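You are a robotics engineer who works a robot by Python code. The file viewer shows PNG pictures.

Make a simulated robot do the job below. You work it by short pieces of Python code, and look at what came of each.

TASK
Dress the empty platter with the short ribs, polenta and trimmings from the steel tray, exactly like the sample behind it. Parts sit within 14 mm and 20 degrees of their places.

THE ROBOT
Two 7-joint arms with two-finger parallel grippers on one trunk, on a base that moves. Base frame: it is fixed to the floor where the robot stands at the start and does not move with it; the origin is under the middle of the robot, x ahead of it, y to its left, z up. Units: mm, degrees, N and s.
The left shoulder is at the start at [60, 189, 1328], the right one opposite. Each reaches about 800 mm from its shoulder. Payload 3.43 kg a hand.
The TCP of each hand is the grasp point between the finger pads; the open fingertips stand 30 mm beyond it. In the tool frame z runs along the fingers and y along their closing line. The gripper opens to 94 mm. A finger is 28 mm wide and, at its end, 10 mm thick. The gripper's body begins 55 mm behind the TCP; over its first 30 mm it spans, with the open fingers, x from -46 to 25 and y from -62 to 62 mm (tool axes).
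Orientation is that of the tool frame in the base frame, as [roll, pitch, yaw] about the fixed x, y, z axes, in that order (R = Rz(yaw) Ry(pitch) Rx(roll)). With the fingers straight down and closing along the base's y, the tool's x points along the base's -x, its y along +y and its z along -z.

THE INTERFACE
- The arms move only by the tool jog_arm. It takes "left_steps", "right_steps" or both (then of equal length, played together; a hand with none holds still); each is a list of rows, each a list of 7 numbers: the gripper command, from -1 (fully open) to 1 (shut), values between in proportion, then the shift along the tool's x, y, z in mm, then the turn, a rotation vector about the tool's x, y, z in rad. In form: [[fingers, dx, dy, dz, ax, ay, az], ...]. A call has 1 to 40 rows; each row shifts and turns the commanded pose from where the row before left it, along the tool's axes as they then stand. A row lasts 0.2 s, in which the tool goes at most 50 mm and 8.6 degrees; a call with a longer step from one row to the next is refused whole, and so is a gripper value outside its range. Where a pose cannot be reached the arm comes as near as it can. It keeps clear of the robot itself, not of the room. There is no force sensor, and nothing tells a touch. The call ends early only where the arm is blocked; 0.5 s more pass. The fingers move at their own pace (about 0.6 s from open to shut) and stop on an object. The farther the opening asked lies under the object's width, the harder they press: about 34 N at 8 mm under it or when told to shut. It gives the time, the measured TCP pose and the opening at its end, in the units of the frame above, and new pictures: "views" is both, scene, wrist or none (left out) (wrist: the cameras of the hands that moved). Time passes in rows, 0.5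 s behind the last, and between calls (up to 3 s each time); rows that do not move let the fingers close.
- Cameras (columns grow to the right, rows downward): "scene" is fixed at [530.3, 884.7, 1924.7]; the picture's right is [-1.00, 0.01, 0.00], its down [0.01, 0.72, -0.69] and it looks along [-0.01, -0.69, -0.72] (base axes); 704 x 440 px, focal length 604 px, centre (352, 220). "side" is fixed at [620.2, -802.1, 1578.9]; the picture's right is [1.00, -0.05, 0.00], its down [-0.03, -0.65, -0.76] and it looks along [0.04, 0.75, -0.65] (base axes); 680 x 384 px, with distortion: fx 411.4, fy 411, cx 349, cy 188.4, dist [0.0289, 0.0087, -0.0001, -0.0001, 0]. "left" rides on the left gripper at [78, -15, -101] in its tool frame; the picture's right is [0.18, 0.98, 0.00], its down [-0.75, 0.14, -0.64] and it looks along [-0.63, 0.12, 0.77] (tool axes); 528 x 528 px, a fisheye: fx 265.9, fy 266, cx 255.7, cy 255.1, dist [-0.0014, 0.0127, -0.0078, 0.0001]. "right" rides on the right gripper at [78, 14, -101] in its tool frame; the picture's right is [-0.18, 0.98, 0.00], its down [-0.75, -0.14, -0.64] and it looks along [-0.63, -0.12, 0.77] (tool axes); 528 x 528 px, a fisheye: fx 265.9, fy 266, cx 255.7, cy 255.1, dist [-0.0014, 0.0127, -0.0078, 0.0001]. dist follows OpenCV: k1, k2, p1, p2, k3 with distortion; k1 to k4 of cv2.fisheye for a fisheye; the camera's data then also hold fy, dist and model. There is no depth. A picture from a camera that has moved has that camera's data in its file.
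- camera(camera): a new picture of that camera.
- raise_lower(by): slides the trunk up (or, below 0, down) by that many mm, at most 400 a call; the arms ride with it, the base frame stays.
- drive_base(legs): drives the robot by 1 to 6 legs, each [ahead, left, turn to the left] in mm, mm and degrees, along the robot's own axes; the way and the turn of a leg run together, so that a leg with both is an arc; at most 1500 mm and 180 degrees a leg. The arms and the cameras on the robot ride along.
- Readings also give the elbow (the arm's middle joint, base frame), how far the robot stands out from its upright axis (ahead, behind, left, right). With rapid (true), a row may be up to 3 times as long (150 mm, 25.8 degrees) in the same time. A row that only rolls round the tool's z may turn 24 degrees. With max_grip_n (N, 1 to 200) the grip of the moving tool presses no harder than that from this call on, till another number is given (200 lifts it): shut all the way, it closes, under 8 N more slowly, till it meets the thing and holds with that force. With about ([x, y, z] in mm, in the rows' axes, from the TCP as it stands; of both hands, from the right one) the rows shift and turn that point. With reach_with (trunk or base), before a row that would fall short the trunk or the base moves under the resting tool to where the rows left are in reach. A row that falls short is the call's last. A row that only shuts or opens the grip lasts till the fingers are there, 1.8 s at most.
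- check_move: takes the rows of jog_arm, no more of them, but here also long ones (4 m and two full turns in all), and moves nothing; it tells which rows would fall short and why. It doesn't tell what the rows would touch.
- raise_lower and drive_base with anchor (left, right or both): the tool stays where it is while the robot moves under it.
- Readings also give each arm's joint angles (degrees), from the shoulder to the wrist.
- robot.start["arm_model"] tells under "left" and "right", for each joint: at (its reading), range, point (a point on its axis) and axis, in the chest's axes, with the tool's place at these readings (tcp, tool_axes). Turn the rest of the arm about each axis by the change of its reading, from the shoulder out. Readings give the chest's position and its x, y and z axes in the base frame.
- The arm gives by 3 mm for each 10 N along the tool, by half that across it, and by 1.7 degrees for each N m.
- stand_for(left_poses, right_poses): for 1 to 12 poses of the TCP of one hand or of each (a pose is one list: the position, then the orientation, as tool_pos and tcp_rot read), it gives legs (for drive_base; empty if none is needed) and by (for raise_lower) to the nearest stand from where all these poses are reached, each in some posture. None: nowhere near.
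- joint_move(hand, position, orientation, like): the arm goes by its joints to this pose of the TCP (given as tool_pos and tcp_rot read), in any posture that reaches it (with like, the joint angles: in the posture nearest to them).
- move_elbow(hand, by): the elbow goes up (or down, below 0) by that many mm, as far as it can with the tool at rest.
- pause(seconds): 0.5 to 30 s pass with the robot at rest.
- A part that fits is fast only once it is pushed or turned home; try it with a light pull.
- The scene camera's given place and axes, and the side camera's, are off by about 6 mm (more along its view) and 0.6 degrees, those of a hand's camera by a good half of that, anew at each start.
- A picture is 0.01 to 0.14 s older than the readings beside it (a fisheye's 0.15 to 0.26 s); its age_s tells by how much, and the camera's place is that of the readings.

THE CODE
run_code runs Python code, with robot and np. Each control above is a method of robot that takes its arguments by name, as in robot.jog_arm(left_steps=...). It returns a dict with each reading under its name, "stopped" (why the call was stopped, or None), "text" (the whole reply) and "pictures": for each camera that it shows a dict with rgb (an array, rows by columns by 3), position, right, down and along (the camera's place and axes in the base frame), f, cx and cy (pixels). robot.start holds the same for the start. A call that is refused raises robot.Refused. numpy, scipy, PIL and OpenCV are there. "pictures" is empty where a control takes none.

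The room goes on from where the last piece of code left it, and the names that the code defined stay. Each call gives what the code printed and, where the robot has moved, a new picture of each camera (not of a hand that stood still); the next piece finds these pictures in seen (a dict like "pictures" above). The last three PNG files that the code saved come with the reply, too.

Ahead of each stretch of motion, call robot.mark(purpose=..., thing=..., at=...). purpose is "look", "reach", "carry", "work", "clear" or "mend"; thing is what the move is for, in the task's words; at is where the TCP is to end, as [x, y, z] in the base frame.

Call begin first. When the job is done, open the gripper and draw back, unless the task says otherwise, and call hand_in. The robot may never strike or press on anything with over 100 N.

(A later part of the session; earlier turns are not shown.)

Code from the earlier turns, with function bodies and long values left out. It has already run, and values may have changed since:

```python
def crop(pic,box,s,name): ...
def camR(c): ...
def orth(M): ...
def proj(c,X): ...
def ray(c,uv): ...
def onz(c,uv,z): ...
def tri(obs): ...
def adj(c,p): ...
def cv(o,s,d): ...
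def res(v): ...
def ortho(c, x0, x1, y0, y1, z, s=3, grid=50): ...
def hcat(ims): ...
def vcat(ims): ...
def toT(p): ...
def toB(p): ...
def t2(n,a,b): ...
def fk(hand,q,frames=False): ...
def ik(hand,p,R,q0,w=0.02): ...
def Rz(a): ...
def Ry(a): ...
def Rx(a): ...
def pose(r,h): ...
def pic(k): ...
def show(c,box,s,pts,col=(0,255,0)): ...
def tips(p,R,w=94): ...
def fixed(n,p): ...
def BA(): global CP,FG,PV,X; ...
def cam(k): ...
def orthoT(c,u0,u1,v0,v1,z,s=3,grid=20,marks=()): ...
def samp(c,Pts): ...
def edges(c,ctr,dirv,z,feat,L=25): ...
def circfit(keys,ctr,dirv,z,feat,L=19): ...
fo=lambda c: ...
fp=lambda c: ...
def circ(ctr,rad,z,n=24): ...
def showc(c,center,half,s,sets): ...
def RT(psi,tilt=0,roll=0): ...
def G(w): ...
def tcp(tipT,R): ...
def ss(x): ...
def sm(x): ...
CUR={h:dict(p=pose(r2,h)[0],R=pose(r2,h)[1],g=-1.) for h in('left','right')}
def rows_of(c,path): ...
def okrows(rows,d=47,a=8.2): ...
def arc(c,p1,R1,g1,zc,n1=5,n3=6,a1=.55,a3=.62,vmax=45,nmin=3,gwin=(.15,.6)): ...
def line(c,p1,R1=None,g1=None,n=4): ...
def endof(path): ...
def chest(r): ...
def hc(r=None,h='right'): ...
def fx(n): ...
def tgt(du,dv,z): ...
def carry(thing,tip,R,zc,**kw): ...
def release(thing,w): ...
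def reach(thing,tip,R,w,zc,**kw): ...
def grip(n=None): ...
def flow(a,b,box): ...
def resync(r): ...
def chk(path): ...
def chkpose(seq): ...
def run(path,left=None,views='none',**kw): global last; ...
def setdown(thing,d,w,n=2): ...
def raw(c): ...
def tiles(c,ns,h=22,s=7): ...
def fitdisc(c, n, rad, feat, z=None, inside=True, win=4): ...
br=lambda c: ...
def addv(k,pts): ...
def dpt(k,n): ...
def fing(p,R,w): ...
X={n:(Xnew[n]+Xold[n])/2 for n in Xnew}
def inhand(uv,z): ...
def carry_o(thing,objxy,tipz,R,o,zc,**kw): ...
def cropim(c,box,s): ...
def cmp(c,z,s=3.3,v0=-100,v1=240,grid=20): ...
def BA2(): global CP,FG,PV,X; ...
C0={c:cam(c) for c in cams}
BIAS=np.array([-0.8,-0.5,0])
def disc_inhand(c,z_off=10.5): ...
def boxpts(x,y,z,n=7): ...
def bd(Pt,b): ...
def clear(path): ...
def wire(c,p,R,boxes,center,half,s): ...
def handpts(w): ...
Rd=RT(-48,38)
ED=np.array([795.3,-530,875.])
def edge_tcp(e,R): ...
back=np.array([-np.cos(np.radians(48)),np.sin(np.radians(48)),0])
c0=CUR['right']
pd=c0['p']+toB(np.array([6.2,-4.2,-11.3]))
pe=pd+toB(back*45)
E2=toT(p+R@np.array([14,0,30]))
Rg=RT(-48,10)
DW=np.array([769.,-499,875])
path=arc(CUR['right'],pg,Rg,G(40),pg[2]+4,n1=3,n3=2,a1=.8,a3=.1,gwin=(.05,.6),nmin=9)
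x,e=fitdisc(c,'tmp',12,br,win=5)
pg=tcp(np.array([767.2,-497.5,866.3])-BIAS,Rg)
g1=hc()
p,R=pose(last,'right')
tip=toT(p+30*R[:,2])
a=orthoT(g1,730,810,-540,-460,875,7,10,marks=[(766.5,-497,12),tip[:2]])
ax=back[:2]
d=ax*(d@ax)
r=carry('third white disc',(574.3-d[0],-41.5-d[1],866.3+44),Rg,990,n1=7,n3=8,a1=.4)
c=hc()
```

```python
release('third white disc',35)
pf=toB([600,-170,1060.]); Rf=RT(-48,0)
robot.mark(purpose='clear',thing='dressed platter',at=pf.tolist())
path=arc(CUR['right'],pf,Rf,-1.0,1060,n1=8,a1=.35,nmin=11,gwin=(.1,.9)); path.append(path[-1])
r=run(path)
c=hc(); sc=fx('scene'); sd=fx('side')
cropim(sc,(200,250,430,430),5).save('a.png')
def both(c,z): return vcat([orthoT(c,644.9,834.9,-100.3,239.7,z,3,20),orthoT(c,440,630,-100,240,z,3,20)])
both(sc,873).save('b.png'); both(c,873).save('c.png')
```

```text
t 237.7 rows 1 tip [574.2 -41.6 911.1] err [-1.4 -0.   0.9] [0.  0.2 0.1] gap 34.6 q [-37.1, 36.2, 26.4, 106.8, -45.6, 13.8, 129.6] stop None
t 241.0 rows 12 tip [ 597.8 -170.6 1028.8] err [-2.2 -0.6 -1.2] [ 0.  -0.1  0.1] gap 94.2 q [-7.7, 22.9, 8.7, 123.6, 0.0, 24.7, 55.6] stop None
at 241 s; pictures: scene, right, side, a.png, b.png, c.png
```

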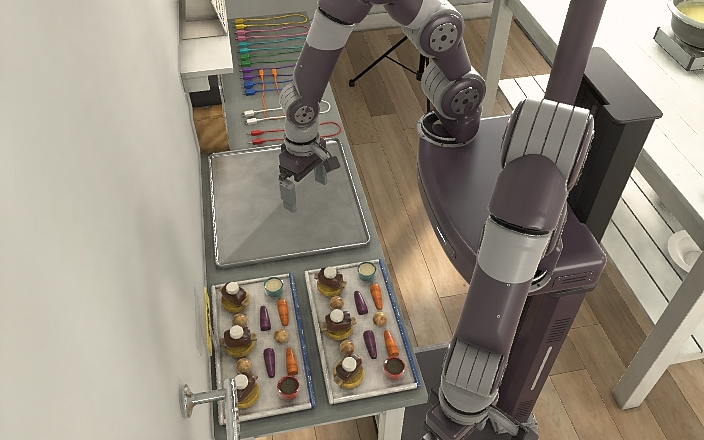

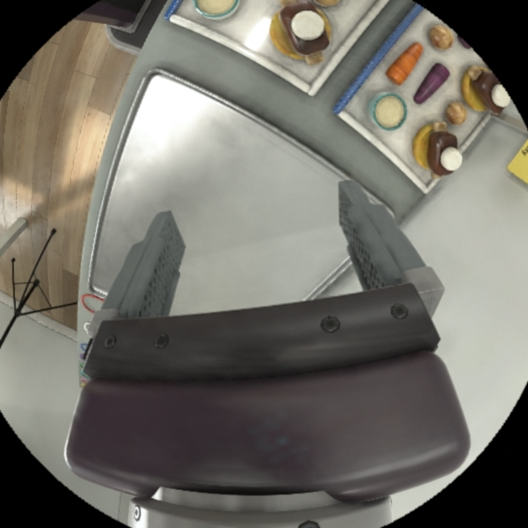

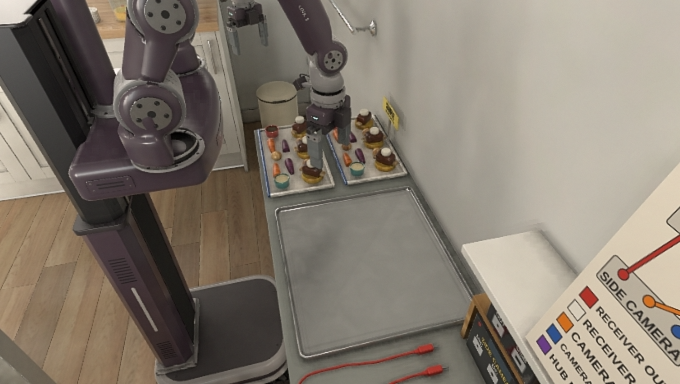

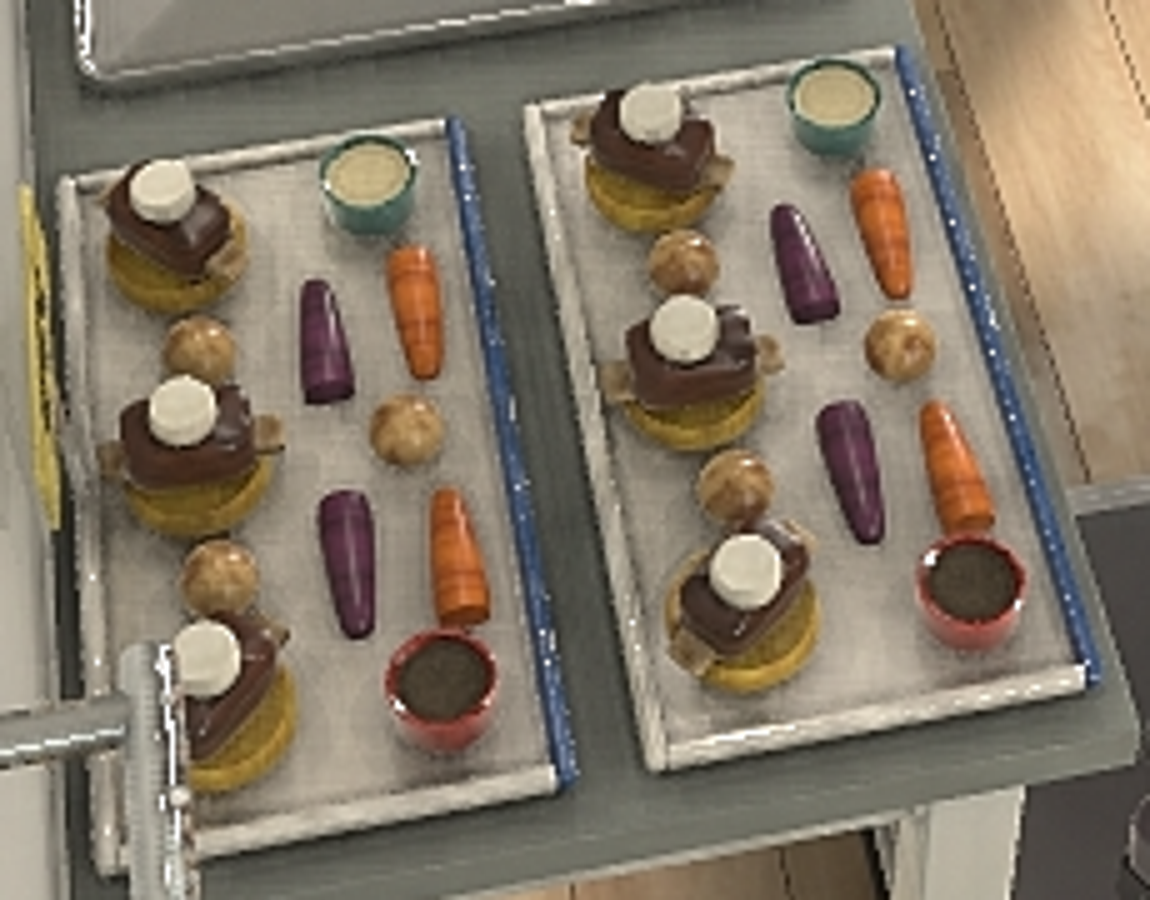

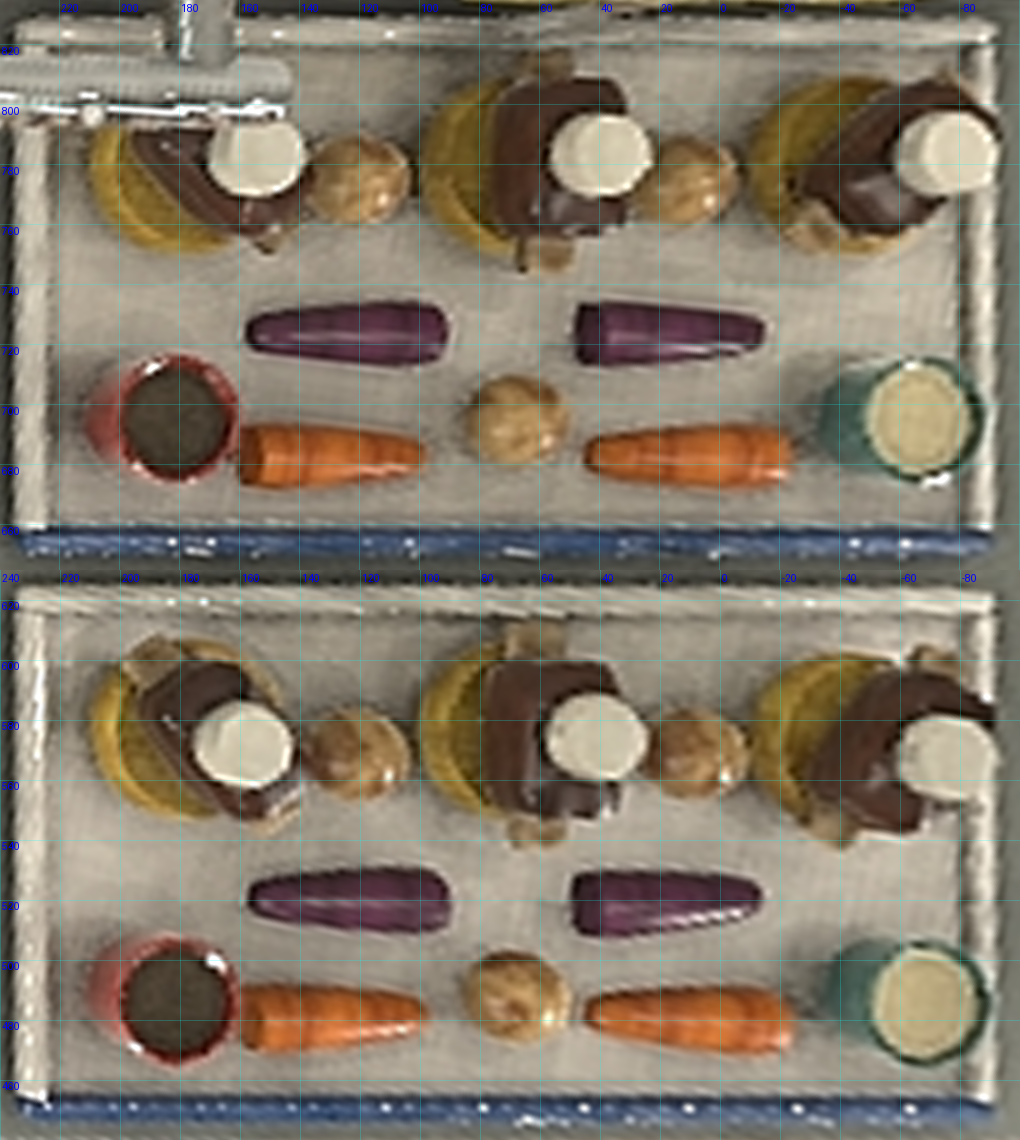

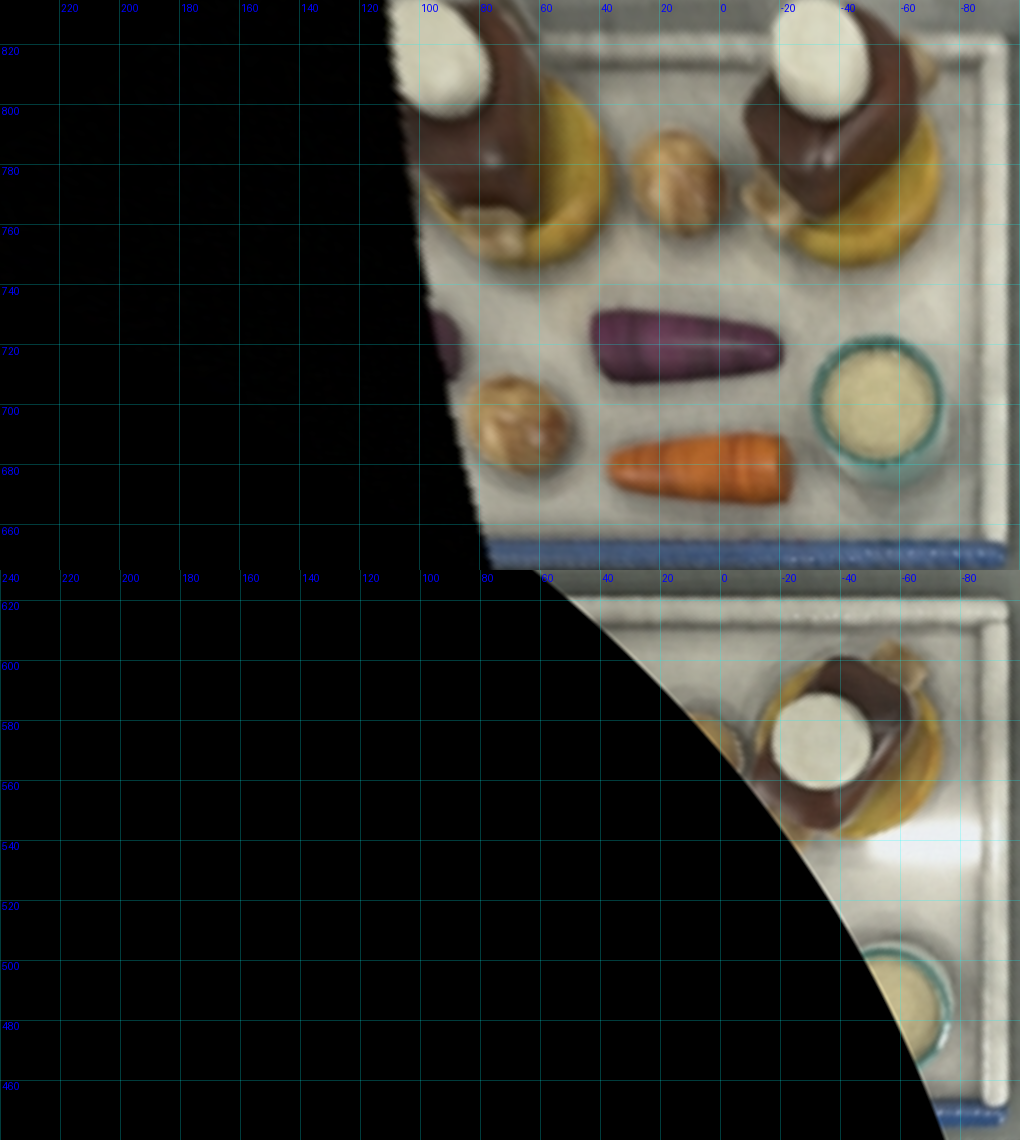

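```python
a=hcat([orthoT(c,729.9,829.9,-92,8,886,5,10),orthoT(sc,729.9,829.9,-92,8,886,5,10),orthoT(cam('L2'),729.9,829.9,127,227,886,5,10)])
b=hcat([orthoT(c,525,625,-92,8,886,5,10),orthoT(sc,525,625,-92,8,886,5,10),orthoT(sc,525,625,127,227,886,5,10)])
vcat([a,b]).save('a.png')
for n in('SwR','SwM','SwL','St','Sr'):
    f=br if n!='Sr' else (lambda c:-(c[:,0]-c[:,1])); rad=12.5 if n[1]=='w' else 17
    x0,_=fitdisc(sc,n,rad,f); X['tmp']=X[n]-toB([204.9,-.3,0]); x1,_=fitdisc(sc,'tmp',rad,f); del X['tmp']
    print(n,(x1[:2]-x0[:2]+[204.9,-.3]).round(1))
hcat([cropim(C0['scene'],(170,0,400,280),3),cropim(sc,(170,0,400,280),3)]).save('b.png')
```

```text
SwR [-2.5  1.6]
SwM [4.4 4.6]
SwL [-0.3  0.9]
St [-1.4 -1.9]
Sr [-0.3 -0.2]
at 241 s; pictures: a.png, b.png
```

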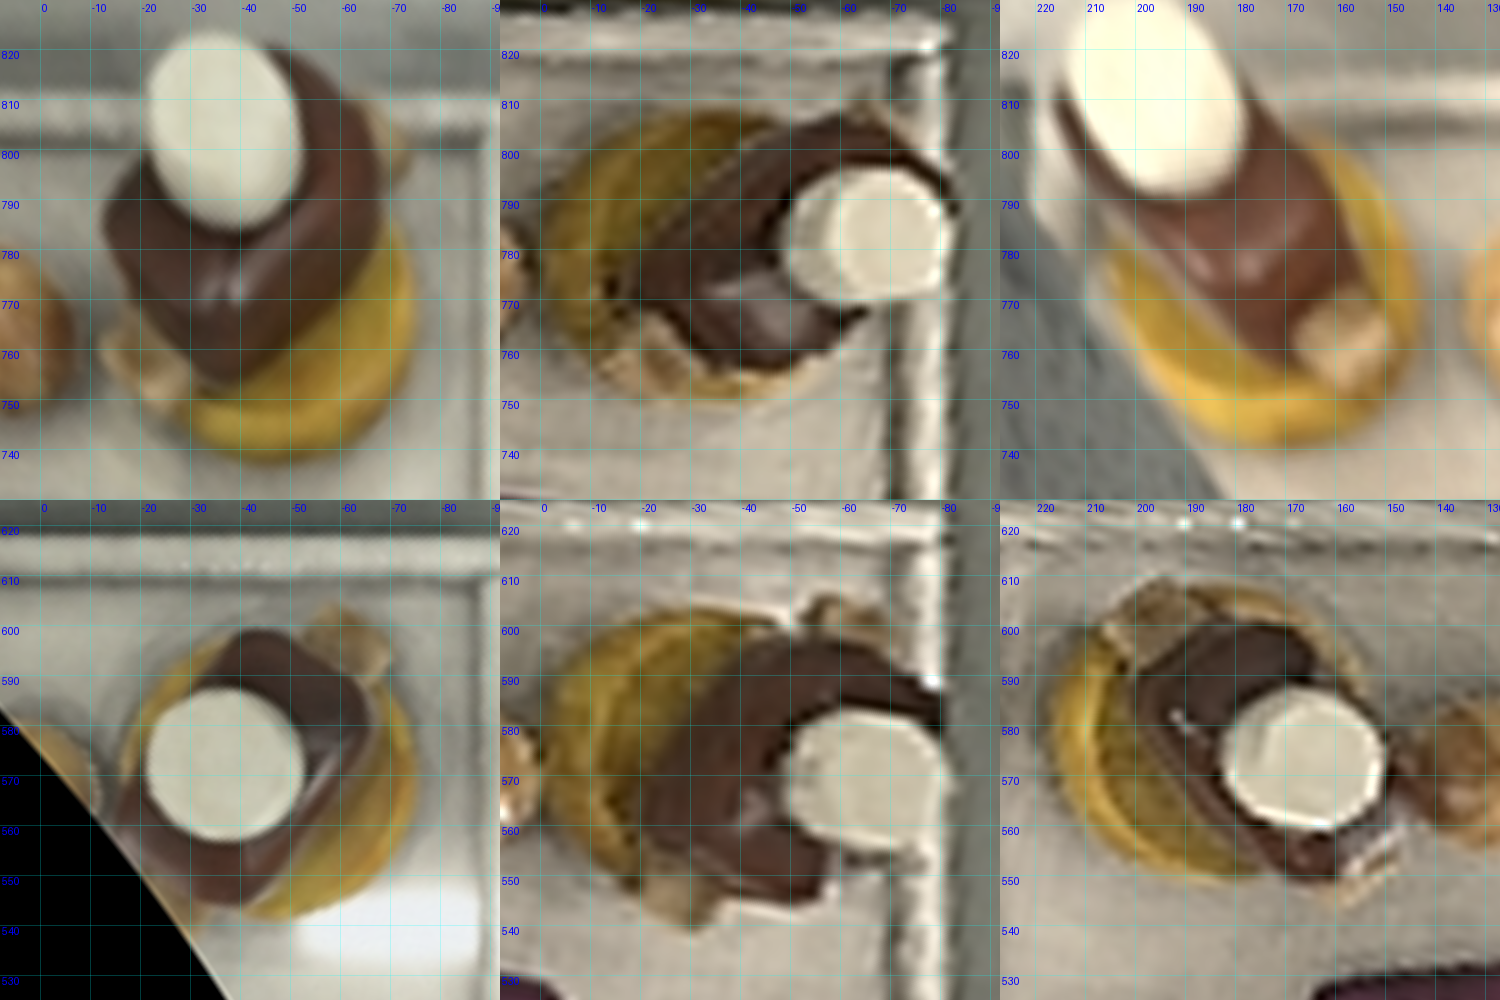

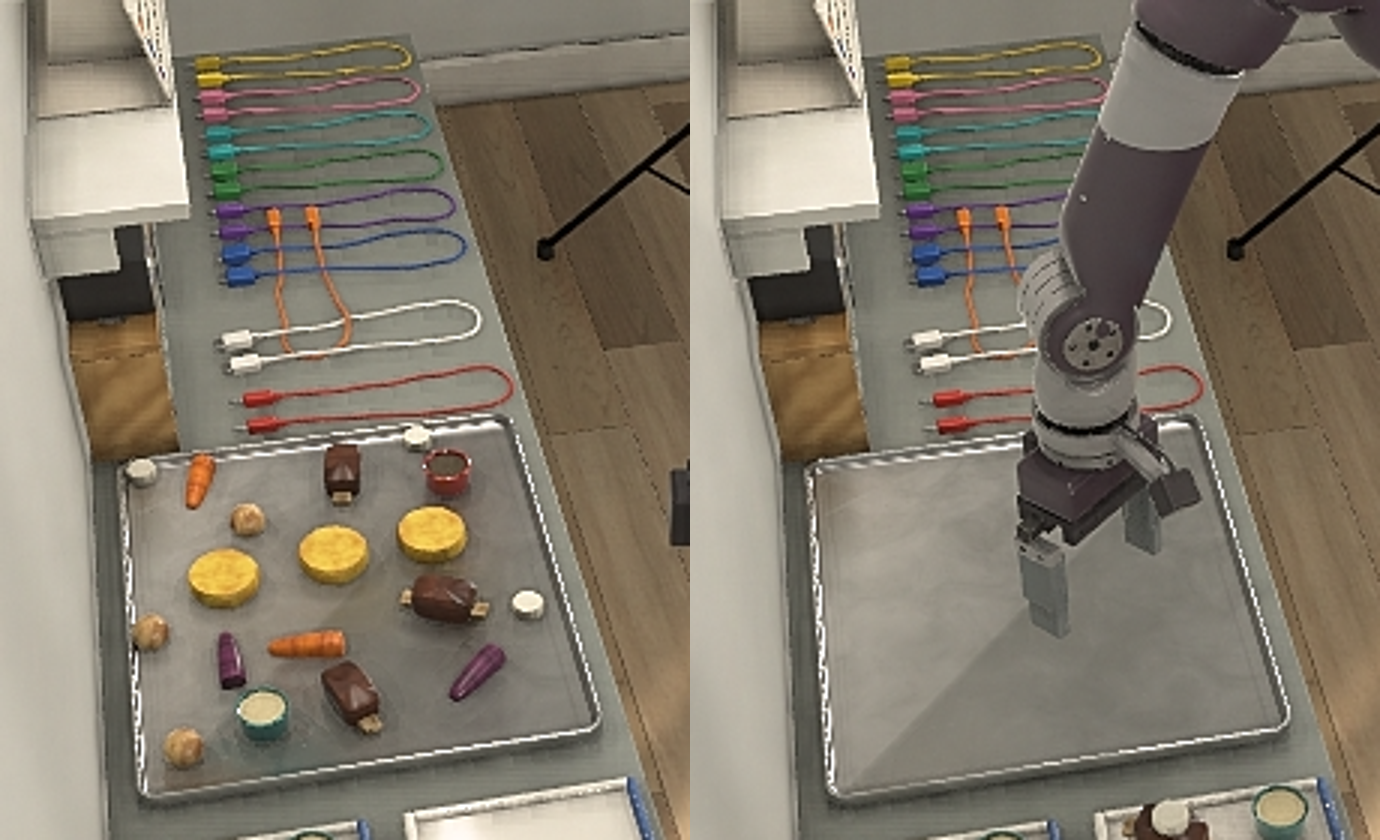

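Request:
hand_in()

```text
Handed in.
```

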